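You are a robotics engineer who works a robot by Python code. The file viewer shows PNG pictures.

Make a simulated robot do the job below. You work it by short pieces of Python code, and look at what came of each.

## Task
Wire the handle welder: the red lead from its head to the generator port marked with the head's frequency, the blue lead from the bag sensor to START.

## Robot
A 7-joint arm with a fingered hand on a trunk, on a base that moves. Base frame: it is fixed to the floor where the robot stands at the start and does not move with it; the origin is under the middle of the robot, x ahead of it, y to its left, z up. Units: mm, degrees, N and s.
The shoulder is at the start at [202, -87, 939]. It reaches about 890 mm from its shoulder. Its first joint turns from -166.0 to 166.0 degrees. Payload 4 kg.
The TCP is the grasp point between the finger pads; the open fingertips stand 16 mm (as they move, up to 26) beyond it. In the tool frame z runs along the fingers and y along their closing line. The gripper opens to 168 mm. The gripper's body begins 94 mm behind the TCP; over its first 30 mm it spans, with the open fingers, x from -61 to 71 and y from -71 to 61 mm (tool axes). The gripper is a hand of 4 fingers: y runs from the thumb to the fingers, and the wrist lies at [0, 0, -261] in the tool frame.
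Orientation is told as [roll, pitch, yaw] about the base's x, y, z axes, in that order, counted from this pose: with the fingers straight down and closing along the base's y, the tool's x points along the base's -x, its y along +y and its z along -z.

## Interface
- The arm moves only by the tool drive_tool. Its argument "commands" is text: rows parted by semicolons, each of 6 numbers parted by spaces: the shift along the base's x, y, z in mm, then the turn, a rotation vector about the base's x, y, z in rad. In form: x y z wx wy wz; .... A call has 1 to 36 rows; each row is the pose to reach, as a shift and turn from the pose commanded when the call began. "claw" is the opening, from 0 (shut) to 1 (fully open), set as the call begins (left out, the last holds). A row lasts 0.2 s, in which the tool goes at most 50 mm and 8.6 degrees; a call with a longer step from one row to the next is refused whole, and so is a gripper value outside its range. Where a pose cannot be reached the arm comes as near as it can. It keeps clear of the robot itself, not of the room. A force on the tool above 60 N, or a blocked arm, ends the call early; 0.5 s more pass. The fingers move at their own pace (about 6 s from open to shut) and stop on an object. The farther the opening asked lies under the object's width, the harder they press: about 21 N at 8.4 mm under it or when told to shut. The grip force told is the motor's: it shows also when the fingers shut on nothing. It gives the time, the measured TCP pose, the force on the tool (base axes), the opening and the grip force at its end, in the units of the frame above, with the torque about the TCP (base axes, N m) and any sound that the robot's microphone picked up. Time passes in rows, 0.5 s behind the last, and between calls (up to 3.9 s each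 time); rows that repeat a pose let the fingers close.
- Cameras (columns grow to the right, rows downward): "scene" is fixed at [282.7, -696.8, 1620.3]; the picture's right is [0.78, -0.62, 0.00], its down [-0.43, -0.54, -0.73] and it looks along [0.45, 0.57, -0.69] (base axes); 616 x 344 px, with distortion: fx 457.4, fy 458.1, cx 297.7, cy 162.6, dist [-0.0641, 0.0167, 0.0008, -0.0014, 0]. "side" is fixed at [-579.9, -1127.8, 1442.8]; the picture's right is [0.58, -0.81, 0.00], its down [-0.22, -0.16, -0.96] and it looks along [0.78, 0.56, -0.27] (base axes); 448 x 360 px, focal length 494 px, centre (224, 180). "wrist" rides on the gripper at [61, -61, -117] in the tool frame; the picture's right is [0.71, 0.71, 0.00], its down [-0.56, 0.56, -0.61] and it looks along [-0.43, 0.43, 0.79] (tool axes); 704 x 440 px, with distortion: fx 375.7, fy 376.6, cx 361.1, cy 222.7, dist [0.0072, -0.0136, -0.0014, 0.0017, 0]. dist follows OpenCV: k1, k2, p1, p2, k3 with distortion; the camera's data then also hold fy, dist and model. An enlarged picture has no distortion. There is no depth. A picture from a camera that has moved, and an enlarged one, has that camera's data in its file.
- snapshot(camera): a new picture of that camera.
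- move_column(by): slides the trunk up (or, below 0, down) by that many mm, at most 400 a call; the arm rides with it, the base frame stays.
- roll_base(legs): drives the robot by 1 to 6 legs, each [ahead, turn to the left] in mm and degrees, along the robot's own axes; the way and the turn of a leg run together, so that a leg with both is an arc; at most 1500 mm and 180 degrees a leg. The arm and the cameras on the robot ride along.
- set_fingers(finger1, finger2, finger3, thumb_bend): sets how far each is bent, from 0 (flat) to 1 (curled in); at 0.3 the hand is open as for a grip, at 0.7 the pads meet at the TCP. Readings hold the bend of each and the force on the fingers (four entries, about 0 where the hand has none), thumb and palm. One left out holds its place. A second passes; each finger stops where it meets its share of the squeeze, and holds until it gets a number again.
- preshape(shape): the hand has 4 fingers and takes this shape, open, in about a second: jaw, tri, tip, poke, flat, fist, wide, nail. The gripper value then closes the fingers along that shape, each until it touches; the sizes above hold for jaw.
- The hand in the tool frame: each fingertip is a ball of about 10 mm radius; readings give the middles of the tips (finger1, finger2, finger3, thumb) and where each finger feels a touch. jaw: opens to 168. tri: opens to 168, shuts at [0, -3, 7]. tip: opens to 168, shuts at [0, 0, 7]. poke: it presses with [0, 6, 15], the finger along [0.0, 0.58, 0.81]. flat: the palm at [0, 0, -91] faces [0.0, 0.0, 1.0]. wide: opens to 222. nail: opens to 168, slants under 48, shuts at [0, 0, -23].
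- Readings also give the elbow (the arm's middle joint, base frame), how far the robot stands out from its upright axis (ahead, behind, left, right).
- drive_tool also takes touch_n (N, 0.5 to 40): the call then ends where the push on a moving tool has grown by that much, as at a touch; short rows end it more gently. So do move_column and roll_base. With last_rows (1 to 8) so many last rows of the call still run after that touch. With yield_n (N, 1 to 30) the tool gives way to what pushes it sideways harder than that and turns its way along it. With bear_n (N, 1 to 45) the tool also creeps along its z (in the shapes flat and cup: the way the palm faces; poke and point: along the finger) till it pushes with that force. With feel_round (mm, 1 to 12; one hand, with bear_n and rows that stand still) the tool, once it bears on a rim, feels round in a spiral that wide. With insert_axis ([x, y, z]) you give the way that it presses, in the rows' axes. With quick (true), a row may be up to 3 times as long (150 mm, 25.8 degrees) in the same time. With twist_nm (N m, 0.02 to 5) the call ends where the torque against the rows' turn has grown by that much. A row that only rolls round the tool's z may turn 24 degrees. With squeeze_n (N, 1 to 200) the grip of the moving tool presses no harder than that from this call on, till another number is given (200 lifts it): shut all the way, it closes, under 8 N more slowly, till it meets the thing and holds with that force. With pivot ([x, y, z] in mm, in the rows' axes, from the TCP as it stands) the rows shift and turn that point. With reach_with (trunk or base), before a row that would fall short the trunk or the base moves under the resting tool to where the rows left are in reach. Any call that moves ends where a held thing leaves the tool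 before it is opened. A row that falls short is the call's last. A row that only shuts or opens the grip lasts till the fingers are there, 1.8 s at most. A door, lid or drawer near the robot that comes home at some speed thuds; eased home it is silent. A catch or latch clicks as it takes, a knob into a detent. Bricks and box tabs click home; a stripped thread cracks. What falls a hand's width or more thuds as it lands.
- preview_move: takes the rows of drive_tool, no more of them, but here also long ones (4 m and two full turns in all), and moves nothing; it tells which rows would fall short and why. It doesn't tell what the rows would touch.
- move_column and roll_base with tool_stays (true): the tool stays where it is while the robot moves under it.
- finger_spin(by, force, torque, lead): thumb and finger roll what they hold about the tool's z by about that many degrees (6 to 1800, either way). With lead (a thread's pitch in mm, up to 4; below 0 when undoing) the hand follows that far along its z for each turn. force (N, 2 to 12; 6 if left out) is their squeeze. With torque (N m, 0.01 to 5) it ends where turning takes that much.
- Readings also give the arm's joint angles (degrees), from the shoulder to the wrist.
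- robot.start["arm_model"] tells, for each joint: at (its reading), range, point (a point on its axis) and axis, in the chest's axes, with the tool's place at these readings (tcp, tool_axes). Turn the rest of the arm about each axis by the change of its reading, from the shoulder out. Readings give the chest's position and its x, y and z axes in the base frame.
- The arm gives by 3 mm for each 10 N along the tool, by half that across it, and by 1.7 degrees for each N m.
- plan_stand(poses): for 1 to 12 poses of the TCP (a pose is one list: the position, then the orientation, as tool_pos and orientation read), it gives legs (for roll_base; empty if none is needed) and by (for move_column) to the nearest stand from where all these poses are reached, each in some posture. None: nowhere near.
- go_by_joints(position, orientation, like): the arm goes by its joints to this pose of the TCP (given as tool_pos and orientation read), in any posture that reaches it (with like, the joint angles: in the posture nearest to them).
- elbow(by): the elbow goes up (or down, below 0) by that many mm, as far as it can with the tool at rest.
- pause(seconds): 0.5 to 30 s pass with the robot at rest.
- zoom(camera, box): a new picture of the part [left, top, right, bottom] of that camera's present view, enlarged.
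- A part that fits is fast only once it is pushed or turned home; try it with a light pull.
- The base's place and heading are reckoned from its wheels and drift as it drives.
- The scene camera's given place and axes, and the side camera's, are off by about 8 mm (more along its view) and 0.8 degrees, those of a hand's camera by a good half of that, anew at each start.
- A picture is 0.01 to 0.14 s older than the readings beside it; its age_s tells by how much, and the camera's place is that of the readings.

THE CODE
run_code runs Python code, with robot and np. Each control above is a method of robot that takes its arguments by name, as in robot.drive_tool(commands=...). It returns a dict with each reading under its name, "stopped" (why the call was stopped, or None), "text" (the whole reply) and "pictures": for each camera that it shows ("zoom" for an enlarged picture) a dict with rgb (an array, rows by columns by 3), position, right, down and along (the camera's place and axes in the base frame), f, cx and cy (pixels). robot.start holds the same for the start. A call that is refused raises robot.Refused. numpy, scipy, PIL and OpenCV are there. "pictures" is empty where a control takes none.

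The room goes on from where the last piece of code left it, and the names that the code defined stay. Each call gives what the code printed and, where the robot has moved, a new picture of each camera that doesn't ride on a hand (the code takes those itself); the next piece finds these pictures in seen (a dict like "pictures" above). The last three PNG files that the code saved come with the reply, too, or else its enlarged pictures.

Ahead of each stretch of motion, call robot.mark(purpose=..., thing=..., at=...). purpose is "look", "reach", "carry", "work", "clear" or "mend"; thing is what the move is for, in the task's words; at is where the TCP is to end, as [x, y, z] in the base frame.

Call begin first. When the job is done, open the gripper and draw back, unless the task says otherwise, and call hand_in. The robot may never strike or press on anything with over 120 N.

Request:
begin()

```text
The code runs in /workdir/runs/start0.
t: 0.0
tool_pos: [397.2, 137.5, 1056.8]
orientation: [0.0, 0.0, 0.0]
wrist_force: [0.2, 0.2, -0.8]
ft_torque: [-0.02, -0.01, 0.0]
opening: 168.1
grasp_force: 0.1
shape: jaw
bend: [0.3, 0.3, 0.3, 0.3]
finger forces: [0.0, 0.0, 0.0, 0.0, 0.0, 0.0]
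fingertips: [[93.4, -0.5, 7.1], [-0.6, 92.8, 6.7], [-92.3, 0.2, 6.3], [-0.2, -93.4, 6.8]]
joint angles: [31.5, -73.9, -4.0, 94.0, -26.3, 89.9, -21.3]
elbow: [216.3, -74.5, 1283.7]
trunk travel left (down, up): [-503.0, 87.0]
robot x, y, heading: [-1.0, 0.1, -0.2]
stands out: [503.0, 255.0, 267.0, 267.0]
chest position: [0.8, -0.5, 1019.3]
chest axes: [[1.0, 0.0, 0.0], [0.0, 1.0, 0.0], [0.0, 0.0, 1.0]]
at 0 s; pictures: scene, side
```

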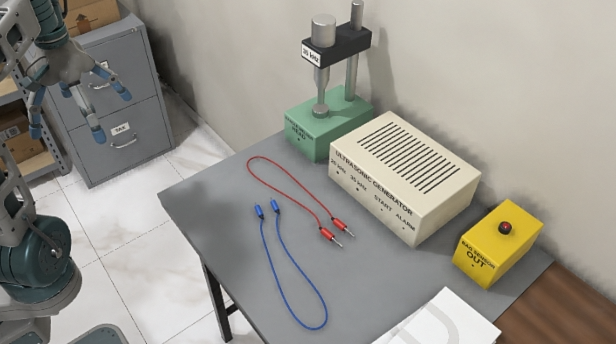

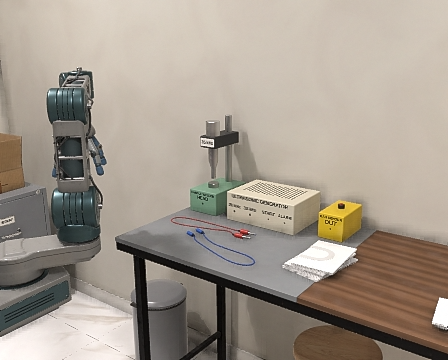

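```python
from PIL import Image
import cv2, json
def save(p,name,scale=1):
    im=Image.fromarray(p['rgb'])
    if scale!=1: im=im.resize((int(im.width*scale),int(im.height*scale)),Image.LANCZOS)
    im.save(name)
print({k:v for k,v in robot.start.items() if k not in('pictures','text')})
for k,p in robot.start['pictures'].items():
    print(k,{a:b for a,b in p.items() if a!='rgb'})
z1=robot.zoom(camera='scene',box=[270,20,390,160])
z2=robot.zoom(camera='scene',box=[315,140,435,250])
z3=robot.zoom(camera='scene',box=[235,180,365,260])
for i,z in enumerate([z1,z2,z3]):
    p=z['pictures']['zoom']; print(p['rgb'].shape,{a:b for a,b in p.items() if a!='rgb'}); save(p,f'z{i}.png')
```

```text
{'stopped': None, 't': 0.0, 'tool_pos': [397.2, 137.5, 1056.8], 'orientation': [0.0, 0.0, 0.0], 'wrist_force': [0.2, 0.2, -0.8], 'ft_torque': [-0.02, -0.01, 0.0], 'opening': 168.1, 'grasp_force': 0.1, 'shape': 'jaw', 'bend': [0.3, 0.3, 0.3, 0.3], 'finger forces': [0.0, 0.0, 0.0, 0.0, 0.0, 0.0], 'fingertips': [[93.4, -0.5, 7.1], [-0.6, 92.8, 6.7], [-92.3, 0.2, 6.3], [-0.2, -93.4, 6.8]], 'joint angles': [31.5, -73.9, -4.0, 94.0, -26.3, 89.9, -21.3], 'elbow': [216.3, -74.5, 1283.7], 'trunk travel left (down, up)': [-503.0, 87.0], 'robot x, y, heading': [-1.0, 0.1, -0.2], 'stands out': [503.0, 255.0, 267.0, 267.0], 'chest position': [0.8, -0.5, 1019.3], 'chest axes': [[1.0, 0.0, 0.0], [0.0, 1.0, 0.0], [0.0, 0.0, 1.0]], 'arm_model': {'at': [31.48, -73.87, -3.97, 94.04, -26.28, 89.93, -21.31], 'range': [[-164.0, 164.0], [-135.0, 135.0], [-84.0, 118.0], [2.0, 147.0], [-84.0, 84.0], [-115.0, 115.0], [-172.0, 172.0]], 'point': [[60.0, 0.0, -159.7], [201.6, -86.7, -79.7], [201.6, -86.7, 0.1], [214.6, -74.8, 264.2], [370.9, 67.9, 299.9], [398.1, 137.6, 299.8], [398.1, 137.7, 229.8]], 'axis': [[0.0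, 0.0, -1.0], [0.0, 0.0, -1.0], [-0.6743, 0.7385, 0.0], [-0.6743, 0.7385, 0.0], [-0.0009, -0.0008, -1.0], [-0.9316, 0.3635, 0.0005], [-0.0004, 0.0004, -1.0]], 'slides': [False, False, False, False, False, False, False], 'tcp': [398.0, 137.7, 39.0], 'tool_axes': [[-1.0, 0.0001, 0.0004], [0.0001, 1.0, 0.0004], [-0.0004, 0.0004, -1.0]]}}
scene {'position': array([ 282.7, -696.8, 1620.3]), 'right': array([ 0.7813, -0.6242,  0.    ]), 'down': array([-0.4287, -0.5366, -0.7268]), 'along': array([ 0.4536,  0.5678, -0.6869]), 'f': 457.4, 'cx': 297.7, 'cy': 162.6, 'fy': 458.1, 'dist': array([-0.0641,  0.0167,  0.0008, -0.0014,  0.    ]), 'model': 'radial', 'age_s': 0.033}
wrist {'position': array([ 336.3,   78.9, 1175. ]), 'right': array([-7.070e-01,  7.072e-01, -6.000e-04]), 'down': array([0.5578, 0.5582, 0.6143]), 'along': array([ 0.4347,  0.434 , -0.7891]), 'f': 375.7, 'cx': 361.1, 'cy': 222.7, 'fy': 376.6, 'dist': array([ 0.0072, -0.0136, -0.0014,  0.0017,  0.    ]), 'model': 'radial', 'age_s': 0.042}
side {'position': array([ -579.9, -1127.8,  1442.8]), 'right': array([ 0.5796, -0.8149,  0.    ]), 'down': array([-0.2218, -0.1578, -0.9622]), 'along': array([ 0.7841,  0.5577, -0.2722]), 'f': 494.5, 'cx': 224.0, 'cy': 180.0, 'age_s': 0.04}
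(346, 616, 3) {'position': array([ 282.7, -696.8, 1620.3]), 'right': array([ 0.7813, -0.6242,  0.    ]), 'down': array([-0.4287, -0.5366, -0.7268]), 'along': array([ 0.4536,  0.5678, -0.6869]), 'f': 1122.4, 'cx': 227.6, 'cy': 352.9, 'age_s': 0.033}
(346, 616, 3) {'position': array([ 282.7, -696.8, 1620.3]), 'right': array([ 0.7813, -0.6242,  0.    ]), 'down': array([-0.4287, -0.5366, -0.7268]), 'along': array([ 0.4536,  0.5678, -0.6869]), 'f': 1431.6, 'cx': 64.0, 'cy': 71.1, 'age_s': 0.033}
(346, 616, 3) {'position': array([ 282.7, -696.8, 1620.3]), 'right': array([ 0.7813, -0.6242,  0.    ]), 'down': array([-0.4287, -0.5366, -0.7268]), 'along': array([ 0.4536,  0.5678, -0.6869]), 'f': 1975.7, 'cx': 297.6, 'cy': -75.3, 'age_s': 0.033}
at 0 s; pictures: z0.png, z1.png, z2.png
```

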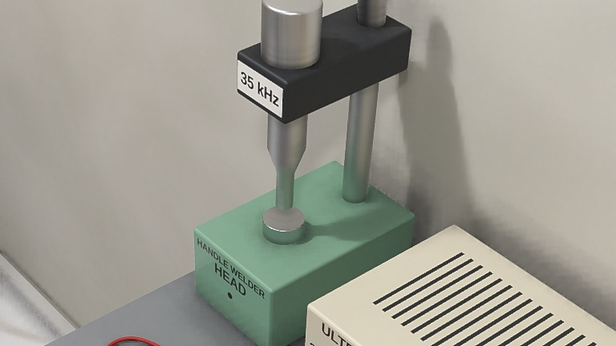

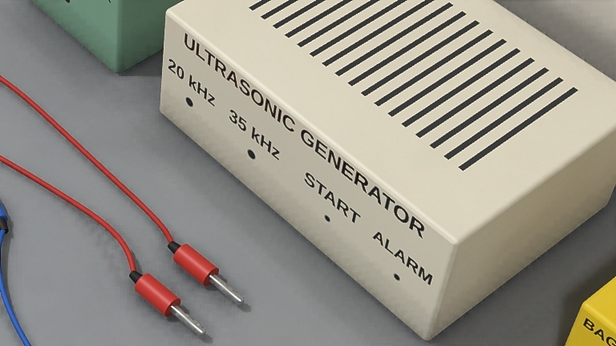

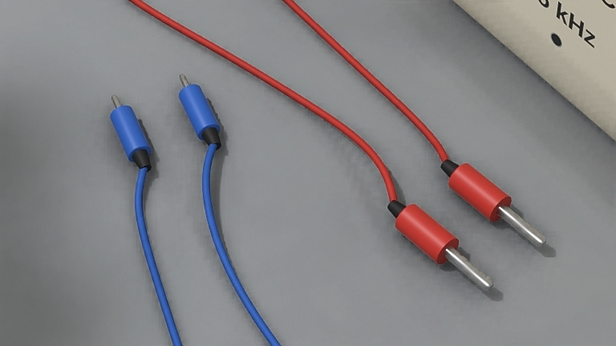

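```python
Z={}
Z['sc_head']=z1['pictures']['zoom'];Z['sc_gen']=z2['pictures']['zoom'];Z['sc_plug']=z3['pictures']['zoom']
Z['sd_a']=robot.zoom(camera='side',box=[175,180,265,250])['pictures']['zoom']
Z['sd_b']=robot.zoom(camera='side',box=[260,180,370,260])['pictures']['zoom']
save(Z['sd_a'],'z0.png',2);save(Z['sd_b'],'z1.png',2)
save(robot.start['pictures']['wrist'],'z2.png')
for k in('sd_a','sd_b'): print(Z[k]['rgb'].shape,{a:b for a,b in Z[k].items() if a!='rgb'})
```

```text
(360, 448, 3) {'position': array([ -579.9, -1127.8,  1442.8]), 'right': array([ 0.5796, -0.8149,  0.    ]), 'down': array([-0.2218, -0.1578, -0.9622]), 'along': array([ 0.7841,  0.5577, -0.2722]), 'f': 2461.7, 'cx': 243.9, 'cy': 5.8, 'age_s': 0.04}
(360, 448, 3) {'position': array([ -579.9, -1127.8,  1442.8]), 'right': array([ 0.5796, -0.8149,  0.    ]), 'down': array([-0.2218, -0.1578, -0.9622]), 'along': array([ 0.7841,  0.5577, -0.2722]), 'f': 2014.2, 'cx': -146.6, 'cy': 17.1, 'age_s': 0.04}
at 0 s; pictures: z0.png, z1.png, z2.png
```

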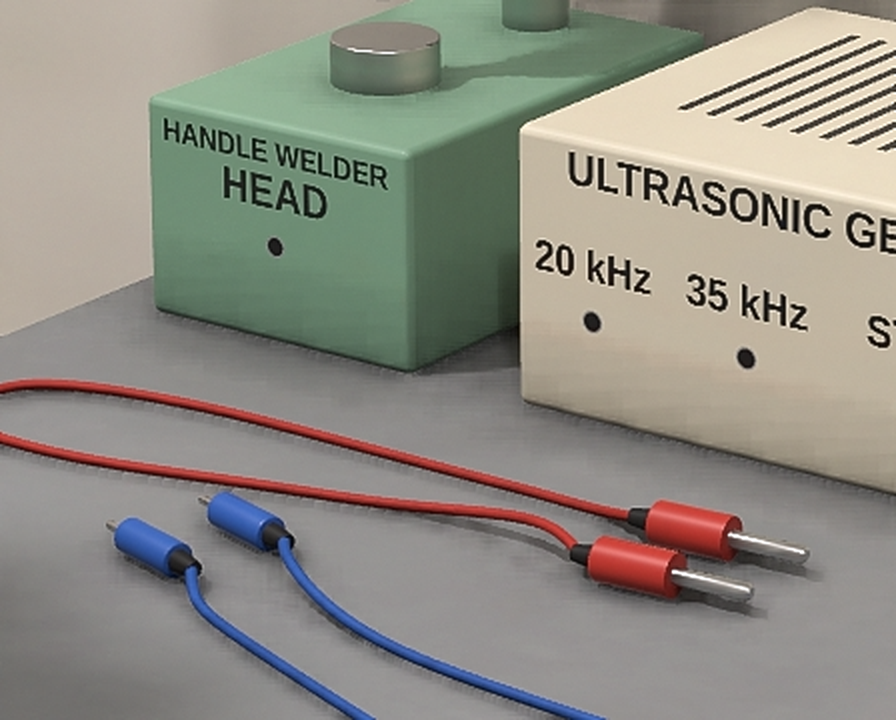

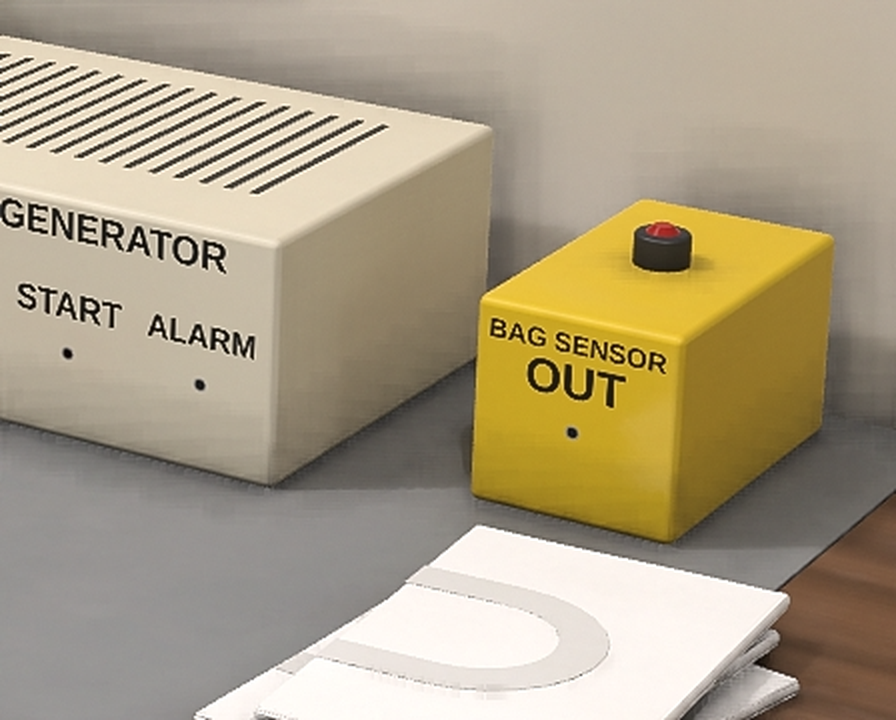

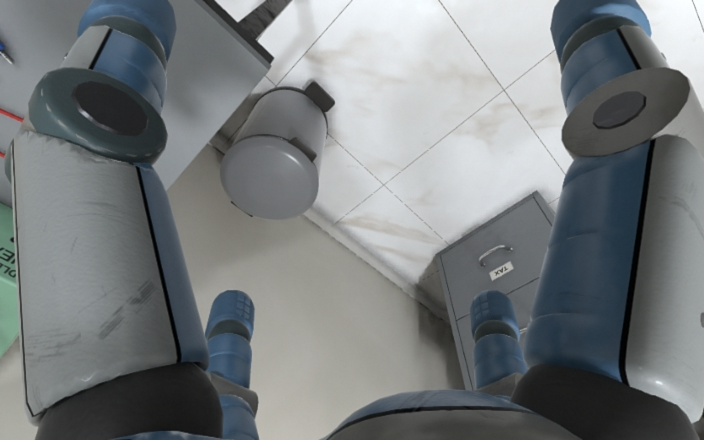

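```python
def ray(p,u,v):
    if 'dist' in p and p['dist'] is not None:
        K=np.array([[p['f'],0,p['cx']],[0,p.get('fy',p['f']),p['cy']],[0,0,1.]])
        x,y=cv2.undistortPoints(np.array([[[u,v]]],float),K,np.array(p['dist'],float))[0,0]
    else:
        x=(u-p['cx'])/p['f'];y=(v-p['cy'])/p.get('fy',p['f'])
    d=np.array(p['along'])+x*np.array(p['right'])+y*np.array(p['down'])
    return np.array(p['position'],float),d/np.linalg.norm(d)
def proj(p,X):
    d=np.array(X,float)-np.array(p['position'])
    c=np.array([d@np.array(p['right']),d@np.array(p['down']),d@np.array(p['along'])])
    if 'dist' in p and p['dist'] is not None:
        K=np.array([[p['f'],0,p['cx']],[0,p.get('fy',p['f']),p['cy']],[0,0,1.]])
        return cv2.projectPoints(c[None],np.zeros(3),np.zeros(3),K,np.array(p['dist'],float))[0].ravel()
    return np.array([p['cx']+p['f']*c[0]/c[2],p['cy']+p.get('fy',p['f'])*c[1]/c[2]])
def tri(rays):
    A=np.zeros((3,3));b=np.zeros(3)
    for o,d in rays:
        M=np.eye(3)-np.outer(d,d);A+=M;b+=M@o
    X=np.linalg.solve(A,b)
    return X,[round(float(np.linalg.norm(np.cross(X-o,d))),1) for o,d in rays]
def onz(r,z):
    o,d=r;return o+d*(z-o[2])/d[2]
np.set_printoptions(precision=1,suppress=True)
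Z['sc_sens']=robot.zoom(camera='scene',box=[430,200,560,300])['pictures']['zoom']
save(Z['sc_sens'],'z0.png',2)
save(Z['sc_gen'],'z1.png',2)
save(Z['sc_plug'],'z2.png',2)
def h(u,v): return ((u+.5)/2-.5,(v+.5)/2-.5)
pairs={
'head':(('sc_head',229.5,296),('sd_a',)+h(275,246)),
'20':(('sc_gen',189.5,102),('sd_a',)+h(592,322)),
'35':(('sc_gen',251.5,154),('sd_a',)+h(746,358)),
'start':(('sc_gen',327,218),('sd_b',)+h(67,353)),
'alarm':(('sc_gen',396.5,277),('sd_b',)+h(199.5,384.5)),
'genBR':(('sc_gen',428,341),('sd_b',)+h(272,487)),
'genTR':(('sc_gen',456,243),('sd_b',)+h(277,243)),
'genTL':(('sc_gen',166,11),('sd_a',)+h(522,128)),
'genBL':(('sc_gen',160,109),('sd_a',)+h(522,400)),
'r1tip':(('sc_plug',545,243),('sd_a',)+h(808,555)),
'r2tip':(('sc_plug',492,287),('sd_a',)+h(752,593)),
'r1back':(('sc_plug',445,164),('sd_a',)+h(629,516)),
'r2back':(('sc_plug',392,205),('sd_a',)+h(572,552)),
'b1tip':(('sc_plug',182,75),('sd_a',)+h(200,499)),
'b2tip':(('sc_plug',113,96),('sd_a',)+h(108,524)),
'b1back':(('sc_plug',215,145),('sd_a',)+h(289,541)),
'b2back':(('sc_plug',145,167),('sd_a',)+h(196,568)),
}
P={}
for k,v in pairs.items():
    X,e=tri([ray(Z[a],u,w) for a,u,w in v]);P[k]=X;print(k,X,e)
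```

```text
head [862.2  11.8 832.2] [9.9, 9.9]
20 [ 861.4 -141.1  830.3] [7.9, 7.9]
35 [ 860.6 -210.8  830.2] [7.2, 7.2]
start [ 859.  -289.8  830.1] [6.4, 6.4]
alarm [ 857.4 -357.   830.2] [5.7, 5.7]
genBR [ 860.9 -391.6  790. ] [5.6, 5.6]
genTR [ 857.3 -392.1  900.7] [4.7, 4.7]
genTL [ 862.4 -107.7  900.8] [8.5, 8.5]
genBL [ 866.3 -104.6  790.4] [8.8, 8.8]
r1tip [ 778.2 -290.4  798.1] [6.2, 6.2]
r2tip [ 737.6 -293.6  798.4] [5.9, 5.9]
r1back [ 772.6 -219.3  798.4] [6.4, 6.4]
r2back [ 731.8 -223.   799.2] [6.3, 6.3]
b1tip [700.7 -81.2 798. ] [8.0, 8.0]
b2tip [661.  -71.3 799.3] [8.2, 8.2]
b1back [ 683.8 -134.4  799.5] [8.0, 8.0]
b2back [ 645.2 -123.8  800. ] [8.0, 8.0]
at 0 s; pictures: z0.png, z1.png, z2.png
```

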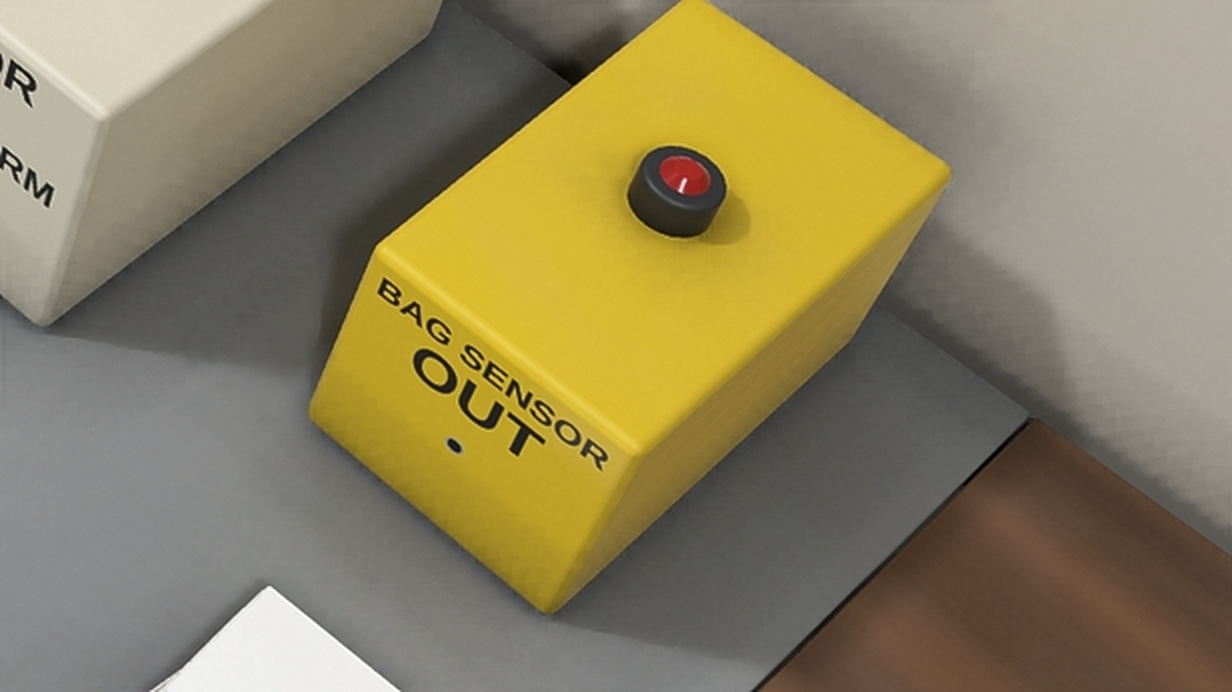

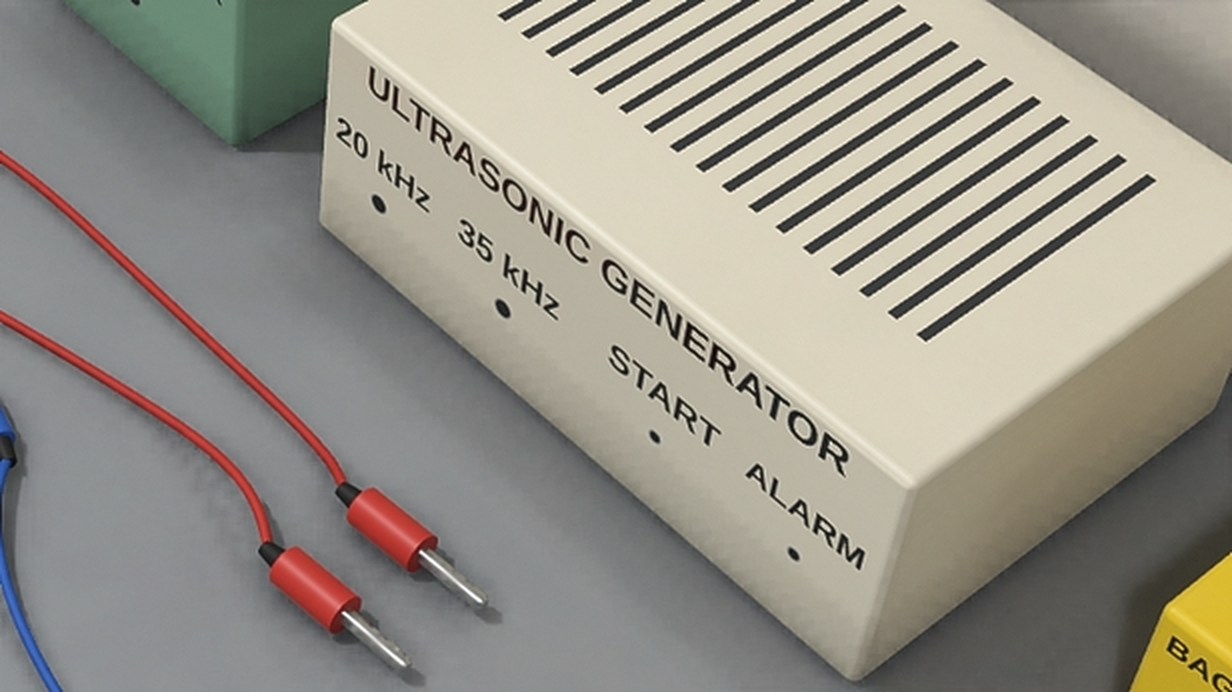

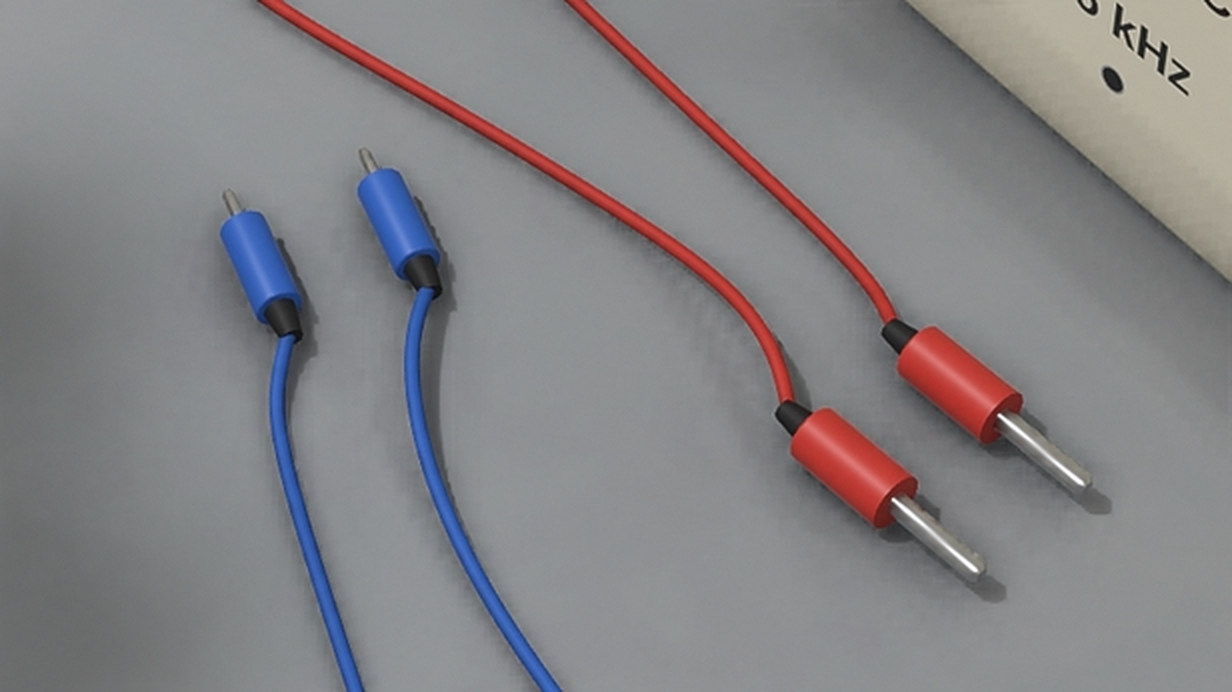

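```python
a=robot.zoom(camera='scene',box=[0,10,150,150])['pictures']['zoom']
b=robot.zoom(camera='side',box=[30,60,140,200])['pictures']['zoom']
c=robot.zoom(camera='side',box=[170,105,290,225])['pictures']['zoom']
Z['sc_hand']=a;Z['sd_hand']=b;Z['sd_head']=c
save(a,'z0.png',2);save(b,'z1.png',2);save(c,'z2.png',2)
X,e=tri([ray(Z['sc_sens'],*h(455,445)),ray(Z['sd_b'],*h(572,432.5))]);print(X,e);P['out']=X
for n,(p,q) in {'sTL':((378,248),(481,299)),'sTR':((640,452),(684,342)),'sBR':((549,614),(670,543)),'sBL':((309,414),(472,496)),'sTRb':((950,170),(833,234))}.items():
    print(n,*tri([ray(Z['sc_sens'],*h(*p)),ray(Z['sd_b'],*h(*q))]))
```

```text
[ 896.8 -511.4  829.9] [4.4, 4.4]
sTL [ 899.5 -466.6  878.6] [4.4, 4.4]
sTR [ 897.8 -556.9  878.9] [4.0, 4.0]
sBR [ 898.6 -556.2  790.9] [4.4, 4.4]
sBL [ 901.5 -466.   789.5] [4.9, 4.9]
sTRb [1060.5 -558.1  880.2] [4.4, 4.4]
at 0 s; pictures: z0.png, z1.png, z2.png
```

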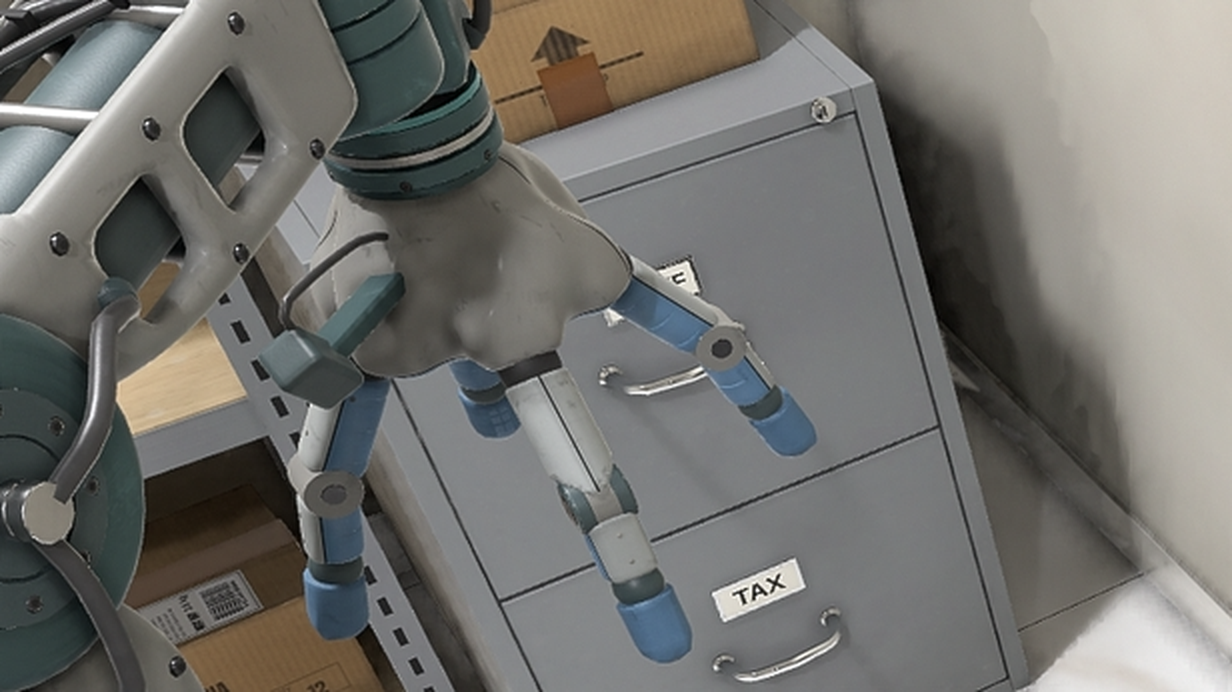

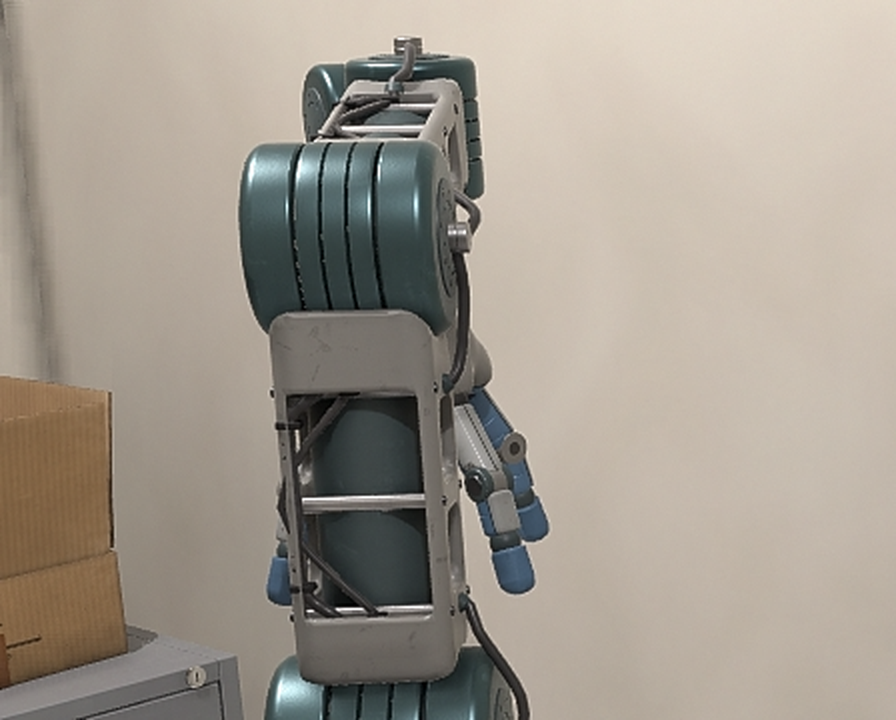

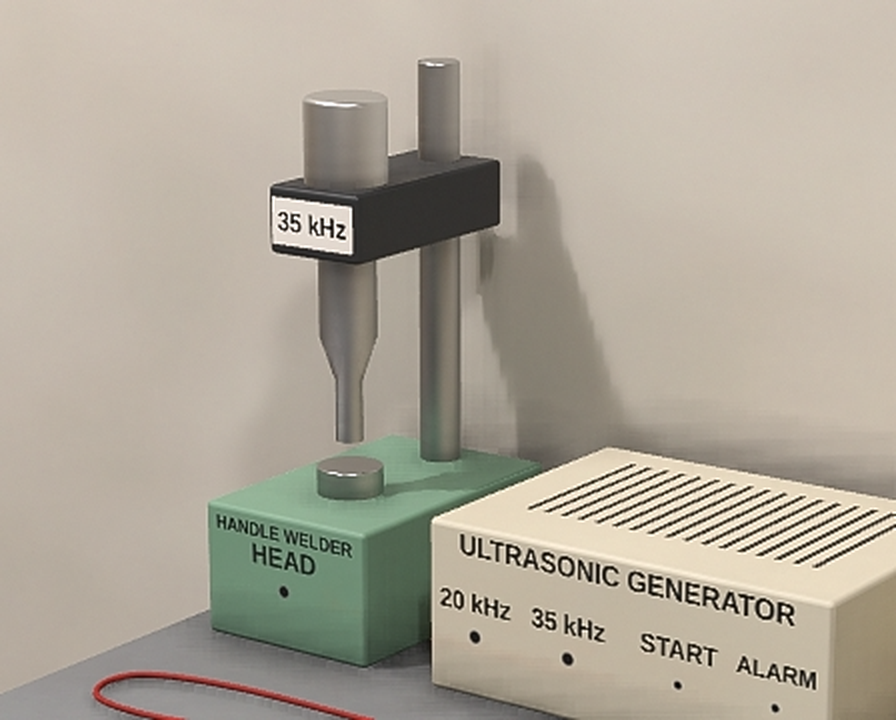

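```python
from scipy.spatial.transform import Rotation as Rot
R0=np.diag([-1.,1,-1])
def Rof(ori): return Rot.from_euler('xyz',ori,degrees=True).as_matrix()@R0
def oriof(R): return Rot.from_matrix(R@R0.T).as_euler('xyz',degrees=True)
LOG=[]
def show(r,keys=('t','stopped','tool_pos','orientation','wrist_force','ft_torque','opening','grasp_force','bend','finger forces','fingertips','joint angles')):
    global last
    last=r;LOG.append(r)
    print(r['text'])
robot.mark(purpose='reach',thing='red lead plug',at=[776,-245,803])
r=robot.set_fingers(thumb_bend=1.0);show(r)
a=robot.zoom(camera='scene',box=[0,10,150,150])['pictures']['zoom'];Z['sc_hand1']=a
save(a,'z0.png',2)
save(robot.snapshot(camera='wrist')['pictures']['wrist'],'z1.png')
```

```text
t: 1.4
tool_pos: [397.2, 137.5, 1056.8]
orientation: [0.0, 0.0, 0.0]
wrist_force: [0.1, 0.3, 0.5]
mean force: [0.21, 0.24, 0.13]
ft_torque: [0.02, 0.0, 0.01]
opening: 79.1
grasp_force: 0.0
shape: fingers
bend: [0.3, 0.3, 0.3, 0.66]
finger forces: [0.1, 0.1, 0.0, 0.0, 0.0, 0.0]
fingertips: [[93.4, -0.5, 7.1], [-0.6, 92.8, 6.7], [-92.3, 0.2, 6.3], [-0.2, -13.1, 3.3]]
joint angles: [31.5, -73.9, -4.0, 94.0, -26.3, 89.9, -21.3]
elbow: [216.3, -74.5, 1283.7]
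trunk travel left (down, up): [-503.0, 87.0]
robot x, y, heading: [-1.0, 0.1, -0.2]
stands out: [503.0, 255.0, 267.0, 267.0]
chest position: [0.8, -0.5, 1019.3]
chest axes: [[1.0, 0.0, 0.0], [0.0, 1.0, 0.0], [0.0, 0.0, 1.0]]
at 1 s; pictures: scene, side, z0.png, z1.png
```

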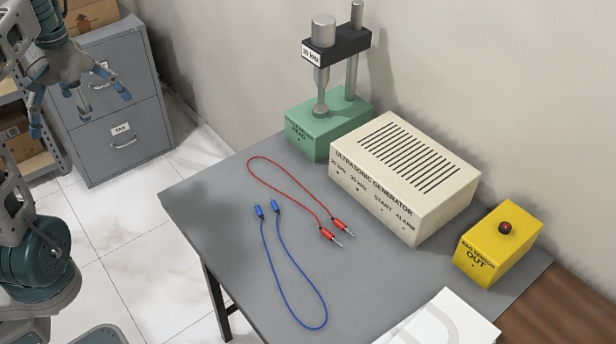

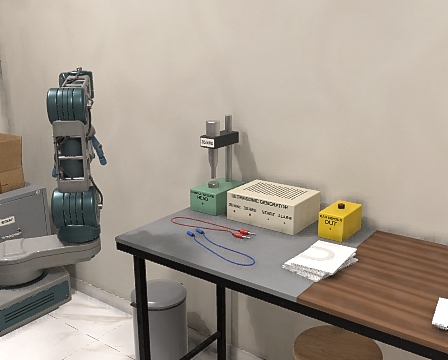

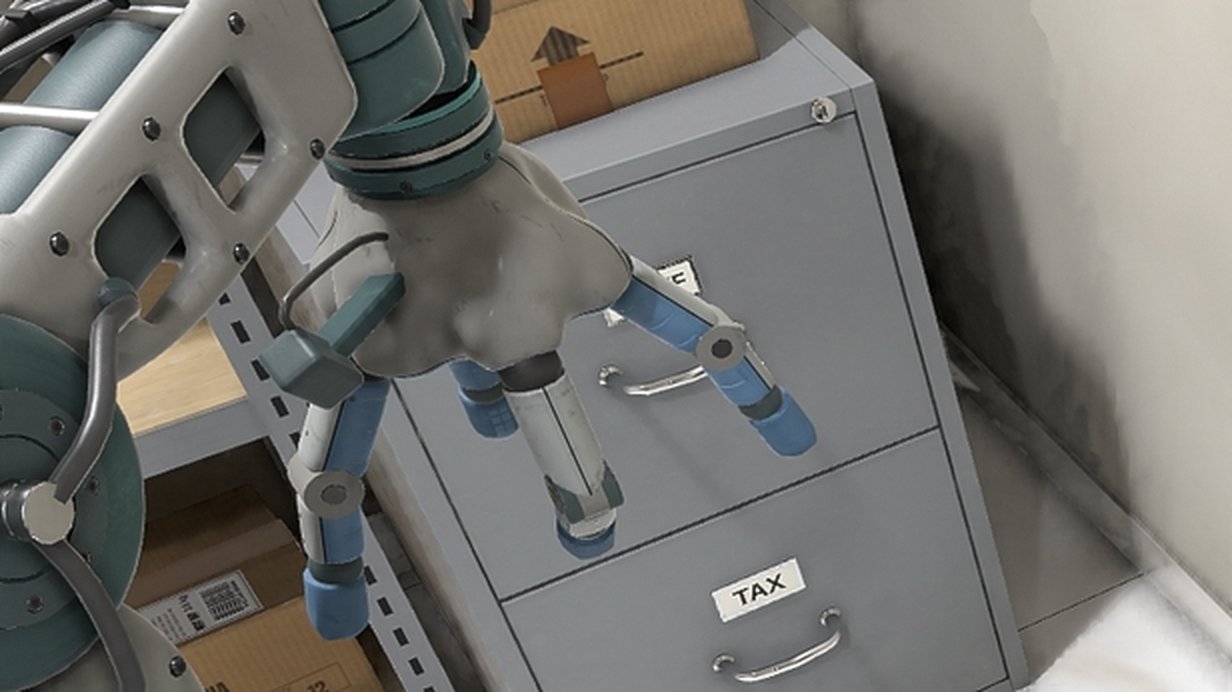

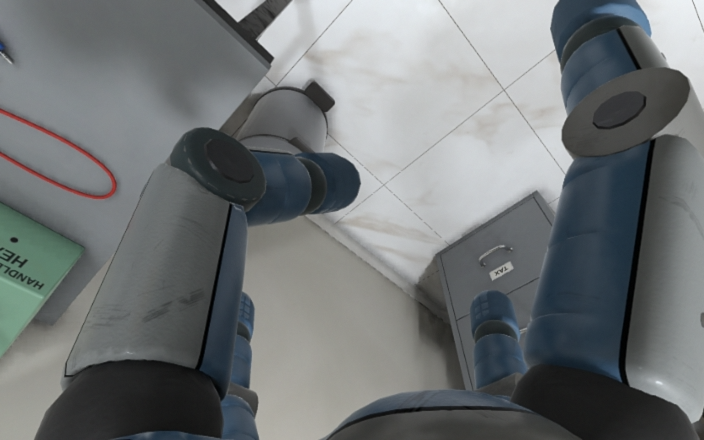

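```python
s=robot.snapshot(camera='wrist');print(s['text'])
save(s['pictures']['wrist'],'z1.png')
a=robot.zoom(camera='scene',box=[0,10,150,150])['pictures']['zoom'];Z['sc_hand1']=a
save(a,'z0.png',2)
```

```text
taken
at 1 s; pictures: z1.png, z0.png
```

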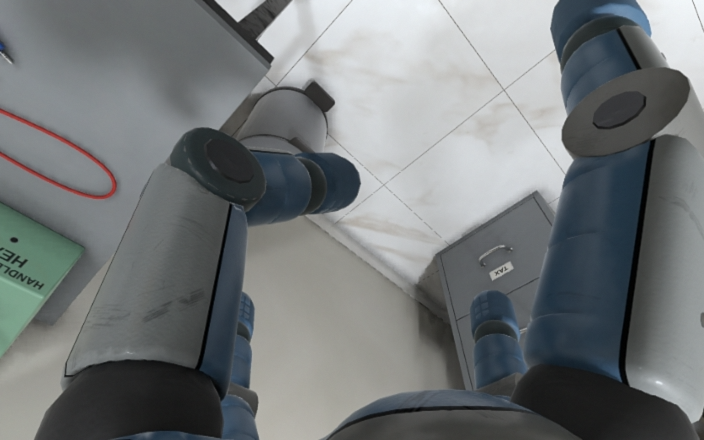

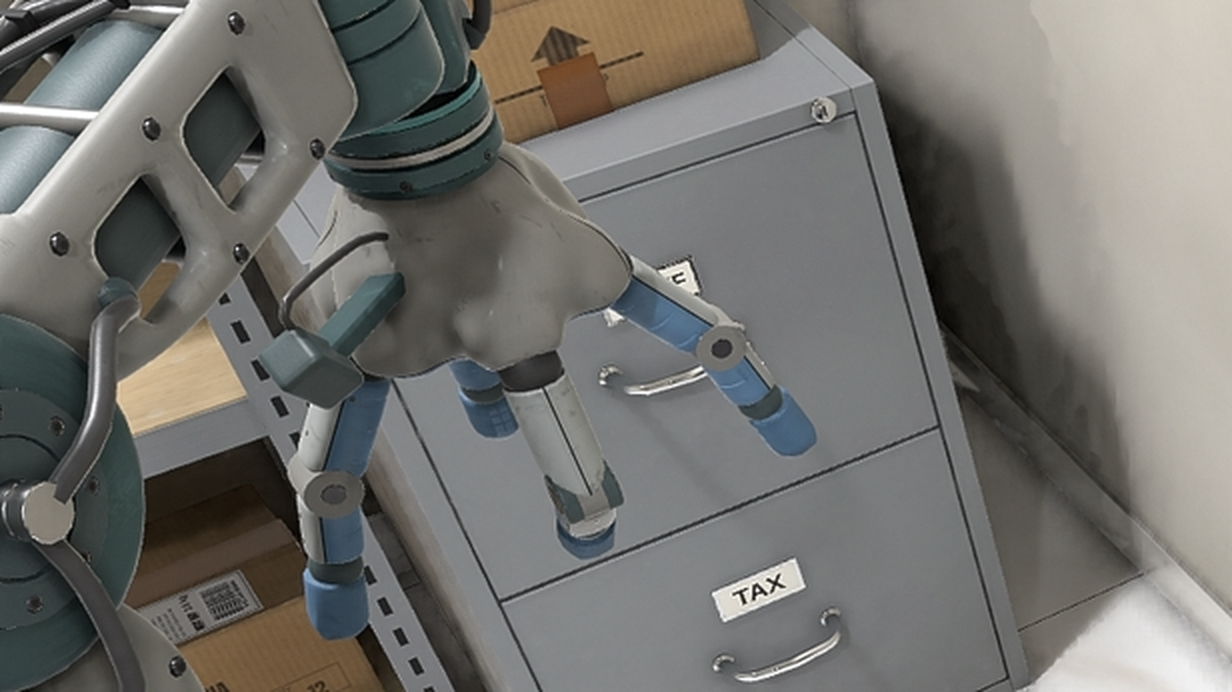

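```python
r=robot.set_fingers(thumb_bend=1.0,finger1=0.55,finger3=0.55);show(r)
a=robot.zoom(camera='scene',box=[0,10,150,150])['pictures']['zoom'];Z['sc_hand2']=a
save(a,'z0.png',2)
save(robot.snapshot(camera='wrist')['pictures']['wrist'],'z1.png')
```

```text
t: 2.7
tool_pos: [397.2, 137.5, 1056.8]
orientation: [0.0, 0.0, 0.0]
wrist_force: [0.2, 0.1, 0.6]
mean force: [-0.04, 0.07, 0.01]
ft_torque: [-0.01, 0.02, 0.02]
opening: 67.3
grasp_force: 0.1
shape: fingers
bend: [0.43, 0.3, 0.43, 1.0]
finger forces: [0.1, 0.0, 0.0, 0.0, 0.0, 0.0]
fingertips: [[64.0, 0.0, 14.5], [-0.6, 92.8, 6.7], [-63.6, -0.1, 14.5], [0.3, 27.7, -30.3]]
joint angles: [31.5, -73.9, -4.0, 94.0, -26.3, 89.9, -21.3]
elbow: [216.3, -74.5, 1283.7]
trunk travel left (down, up): [-503.0, 87.0]
robot x, y, heading: [-1.0, 0.1, -0.2]
stands out: [482.0, 255.0, 267.0, 267.0]
chest position: [0.8, -0.5, 1019.3]
chest axes: [[1.0, 0.0, 0.0], [0.0, 1.0, 0.0], [0.0, 0.0, 1.0]]
at 3 s; pictures: scene, side, z0.png, z1.png
```

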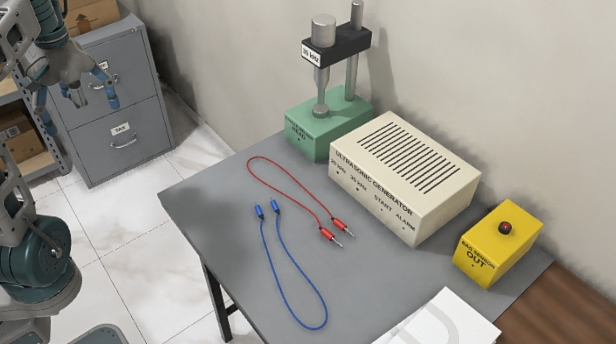

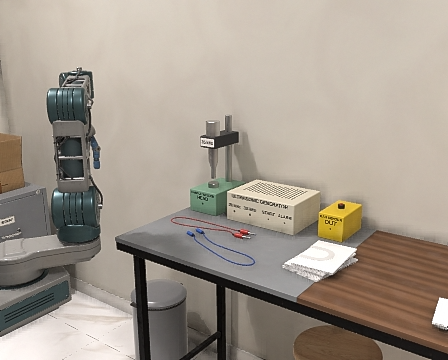

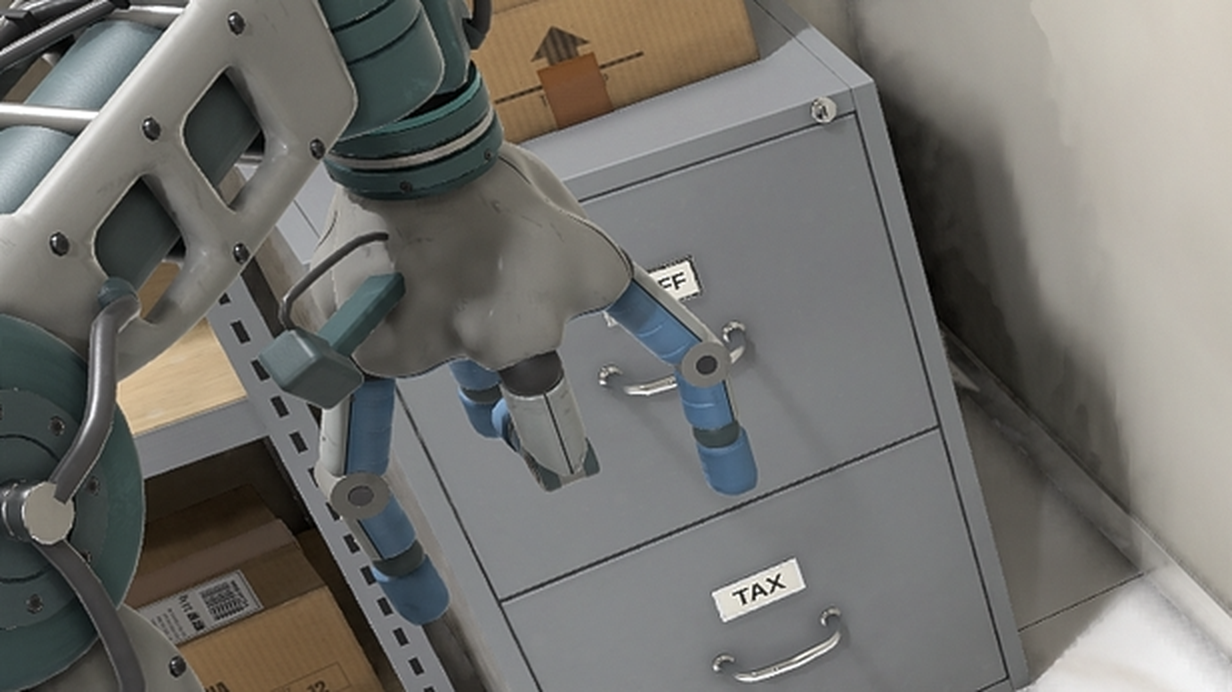

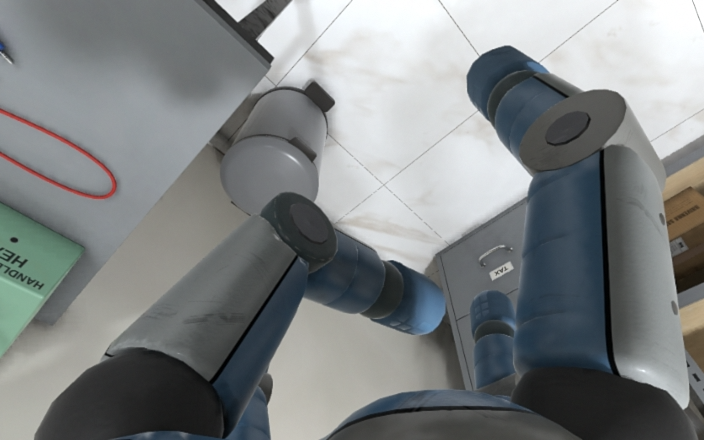

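```python
w=robot.snapshot(camera='wrist')['pictures']['wrist']
def totool(r_,st=None):
    st=st or last
    R=Rof(st['orientation']);p=np.array(st['tool_pos']);return R.T@(r_[0]-p),R.T@r_[1]
def onplane(r_,ax,val):
    o,d=r_;return o+d*(val-o[ax])/d[ax]
print('cam',totool(ray(w,361,222)))
for xo in (9,11,13):
    print(xo,'thumb 1.0',onplane(totool(ray(w,310,223)),0,xo),'0.66',onplane(totool(ray(w,230,159)),0,xo),'0.3',onplane(totool(ray(w,111,108)),0,xo),
     'f1 .3',onplane(totool(ray(w,620,110)),1,-xo),'f1 .43',onplane(totool(ray(w,567,128)),1,-xo))
Rr=Rof(last['orientation']);pp=np.array(last['tool_pos'])
for t in last['fingertips']+[[-.2,-13.1,3.3]]: print(t,proj(w,pp+Rr@t),(proj(Z['sc_hand2'],pp+Rr@t)+.5)*2-.5)
sc=robot.start['pictures']['scene'];sd=robot.start['pictures']['side']
print('table corner',tri([ray(sc,157,194),ray(sd,116,238),ray(w,270,68)]))
print('table edge',onz(ray(sc,266,343),790),onz(ray(sd,297,301),790),onz(ray(sc,157,194),790),onz(ray(sd,116,238),790))
print('head hole',tri([ray(Z['sc_head'],229.5,296),ray(Z['sd_a'],*h(275,246)),ray(w,14,240)]),tri([ray(Z['sc_head'],229.5,296),ray(w,14,240)]),tri([ray(Z['sd_a'],*h(275,246)),ray(w,14,240)]))
for n,p,q in [('blkTR',(285,83),(357,195)),('blkBR',(285,123),(357,264)),('blkTL',(237,53),(271,187)),('gTR',(272,291),(365,529)),('gTL',(194,230),(210,503)),('anvil',(283,220),(350,466))]:
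    print(n,*tri([ray(Z['sc_head'],*p),ray(Z['sd_head'],*h(*q))]))
print('paper',tri([ray(sc,446,287),ray(sd,319,240)]),onz(ray(sc,370,343),800),onz(ray(sd,283,265),800))
print('red loop',onz(ray(sc,250,157),792),'blue loop',onz(ray(sc,320,329),792))
```

```text
cam (array([  60.9,  -58.6, -118.2]), array([-0.4,  0.4,  0.8]))
9 thumb 1.0 [  9.  -25.6 -41.2] 0.66 [  9.  -50.4 -39.3] 0.3 [  9.  -73.2 -49.5] f1 .3 [ 75.2  -9.  -54.2] f1 .43 [ 67.5  -9.  -49.4]
11 thumb 1.0 [ 11.  -26.8 -44.2] 0.66 [ 11.  -50.7 -42.4] 0.3 [ 11.  -72.7 -52.1] f1 .3 [ 74.6 -11.  -56.7] f1 .43 [ 67.2 -11.  -52.2]
13 thumb 1.0 [ 13.  -28.1 -47.1] 0.66 [ 13.  -51.  -45.4] 0.3 [ 13.  -72.1 -54.8] f1 .3 [ 74.  -13.  -59.3] f1 .43 [ 67. -13. -55.]
[64.0, 0.0, 14.5] [489.2  74.3] [436.4 633.1]
[-0.6, 92.8, 6.7] [486.6 305.7] [512.8 454.8]
[-63.6, -0.1, 14.5] [266.2 264.7] [737.9 514.6]
[0.3, 27.7, -30.3] [412.6 301.8] [532.9 454.5]
[-0.2, -13.1, 3.3] [332.2 182.5] [595.5 565.8]
table corner (array([481.5,  91.9, 798.9]), [13.2, 11.8, 8.3])
table edge [ 477.4 -358.   790. ] [ 468.6 -615.   790. ] [488.4 118.7 790. ] [490.7  88.  790. ]
head hole (array([843.2,  -5.9, 841.6]), [15.4, 8.3, 9.4]) (array([835.2,  -4.4, 849.6]), [11.4, 11.4]) (array([844.3, -11.6, 834.5]), [3.2, 3.2])
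blkTR [ 895.8  -25.3 1093.4] [9.2, 9.2]
blkBR [ 901.9  -20.6 1047.1] [9.0, 9.0]
blkTL [ 897.9   45.8 1091.5] [10.3, 10.3]
gTR [860.5 -56.8 886.7] [8.4, 8.4]
gTL [863.7  74.3 882. ] [10.6, 10.6]
anvil [934.3  11.2 900.3] [9.8, 9.8]
paper (array([ 824.8, -504.7,  812.5]), [4.8, 4.8]) [ 625.6 -483.1  800. ] [ 617.5 -491.2  800. ]
red loop [743.7  84.4 792. ] blue loop [ 574.1 -400.8  792. ]
at 3 s; pictures: none, as the robot has not moved
```

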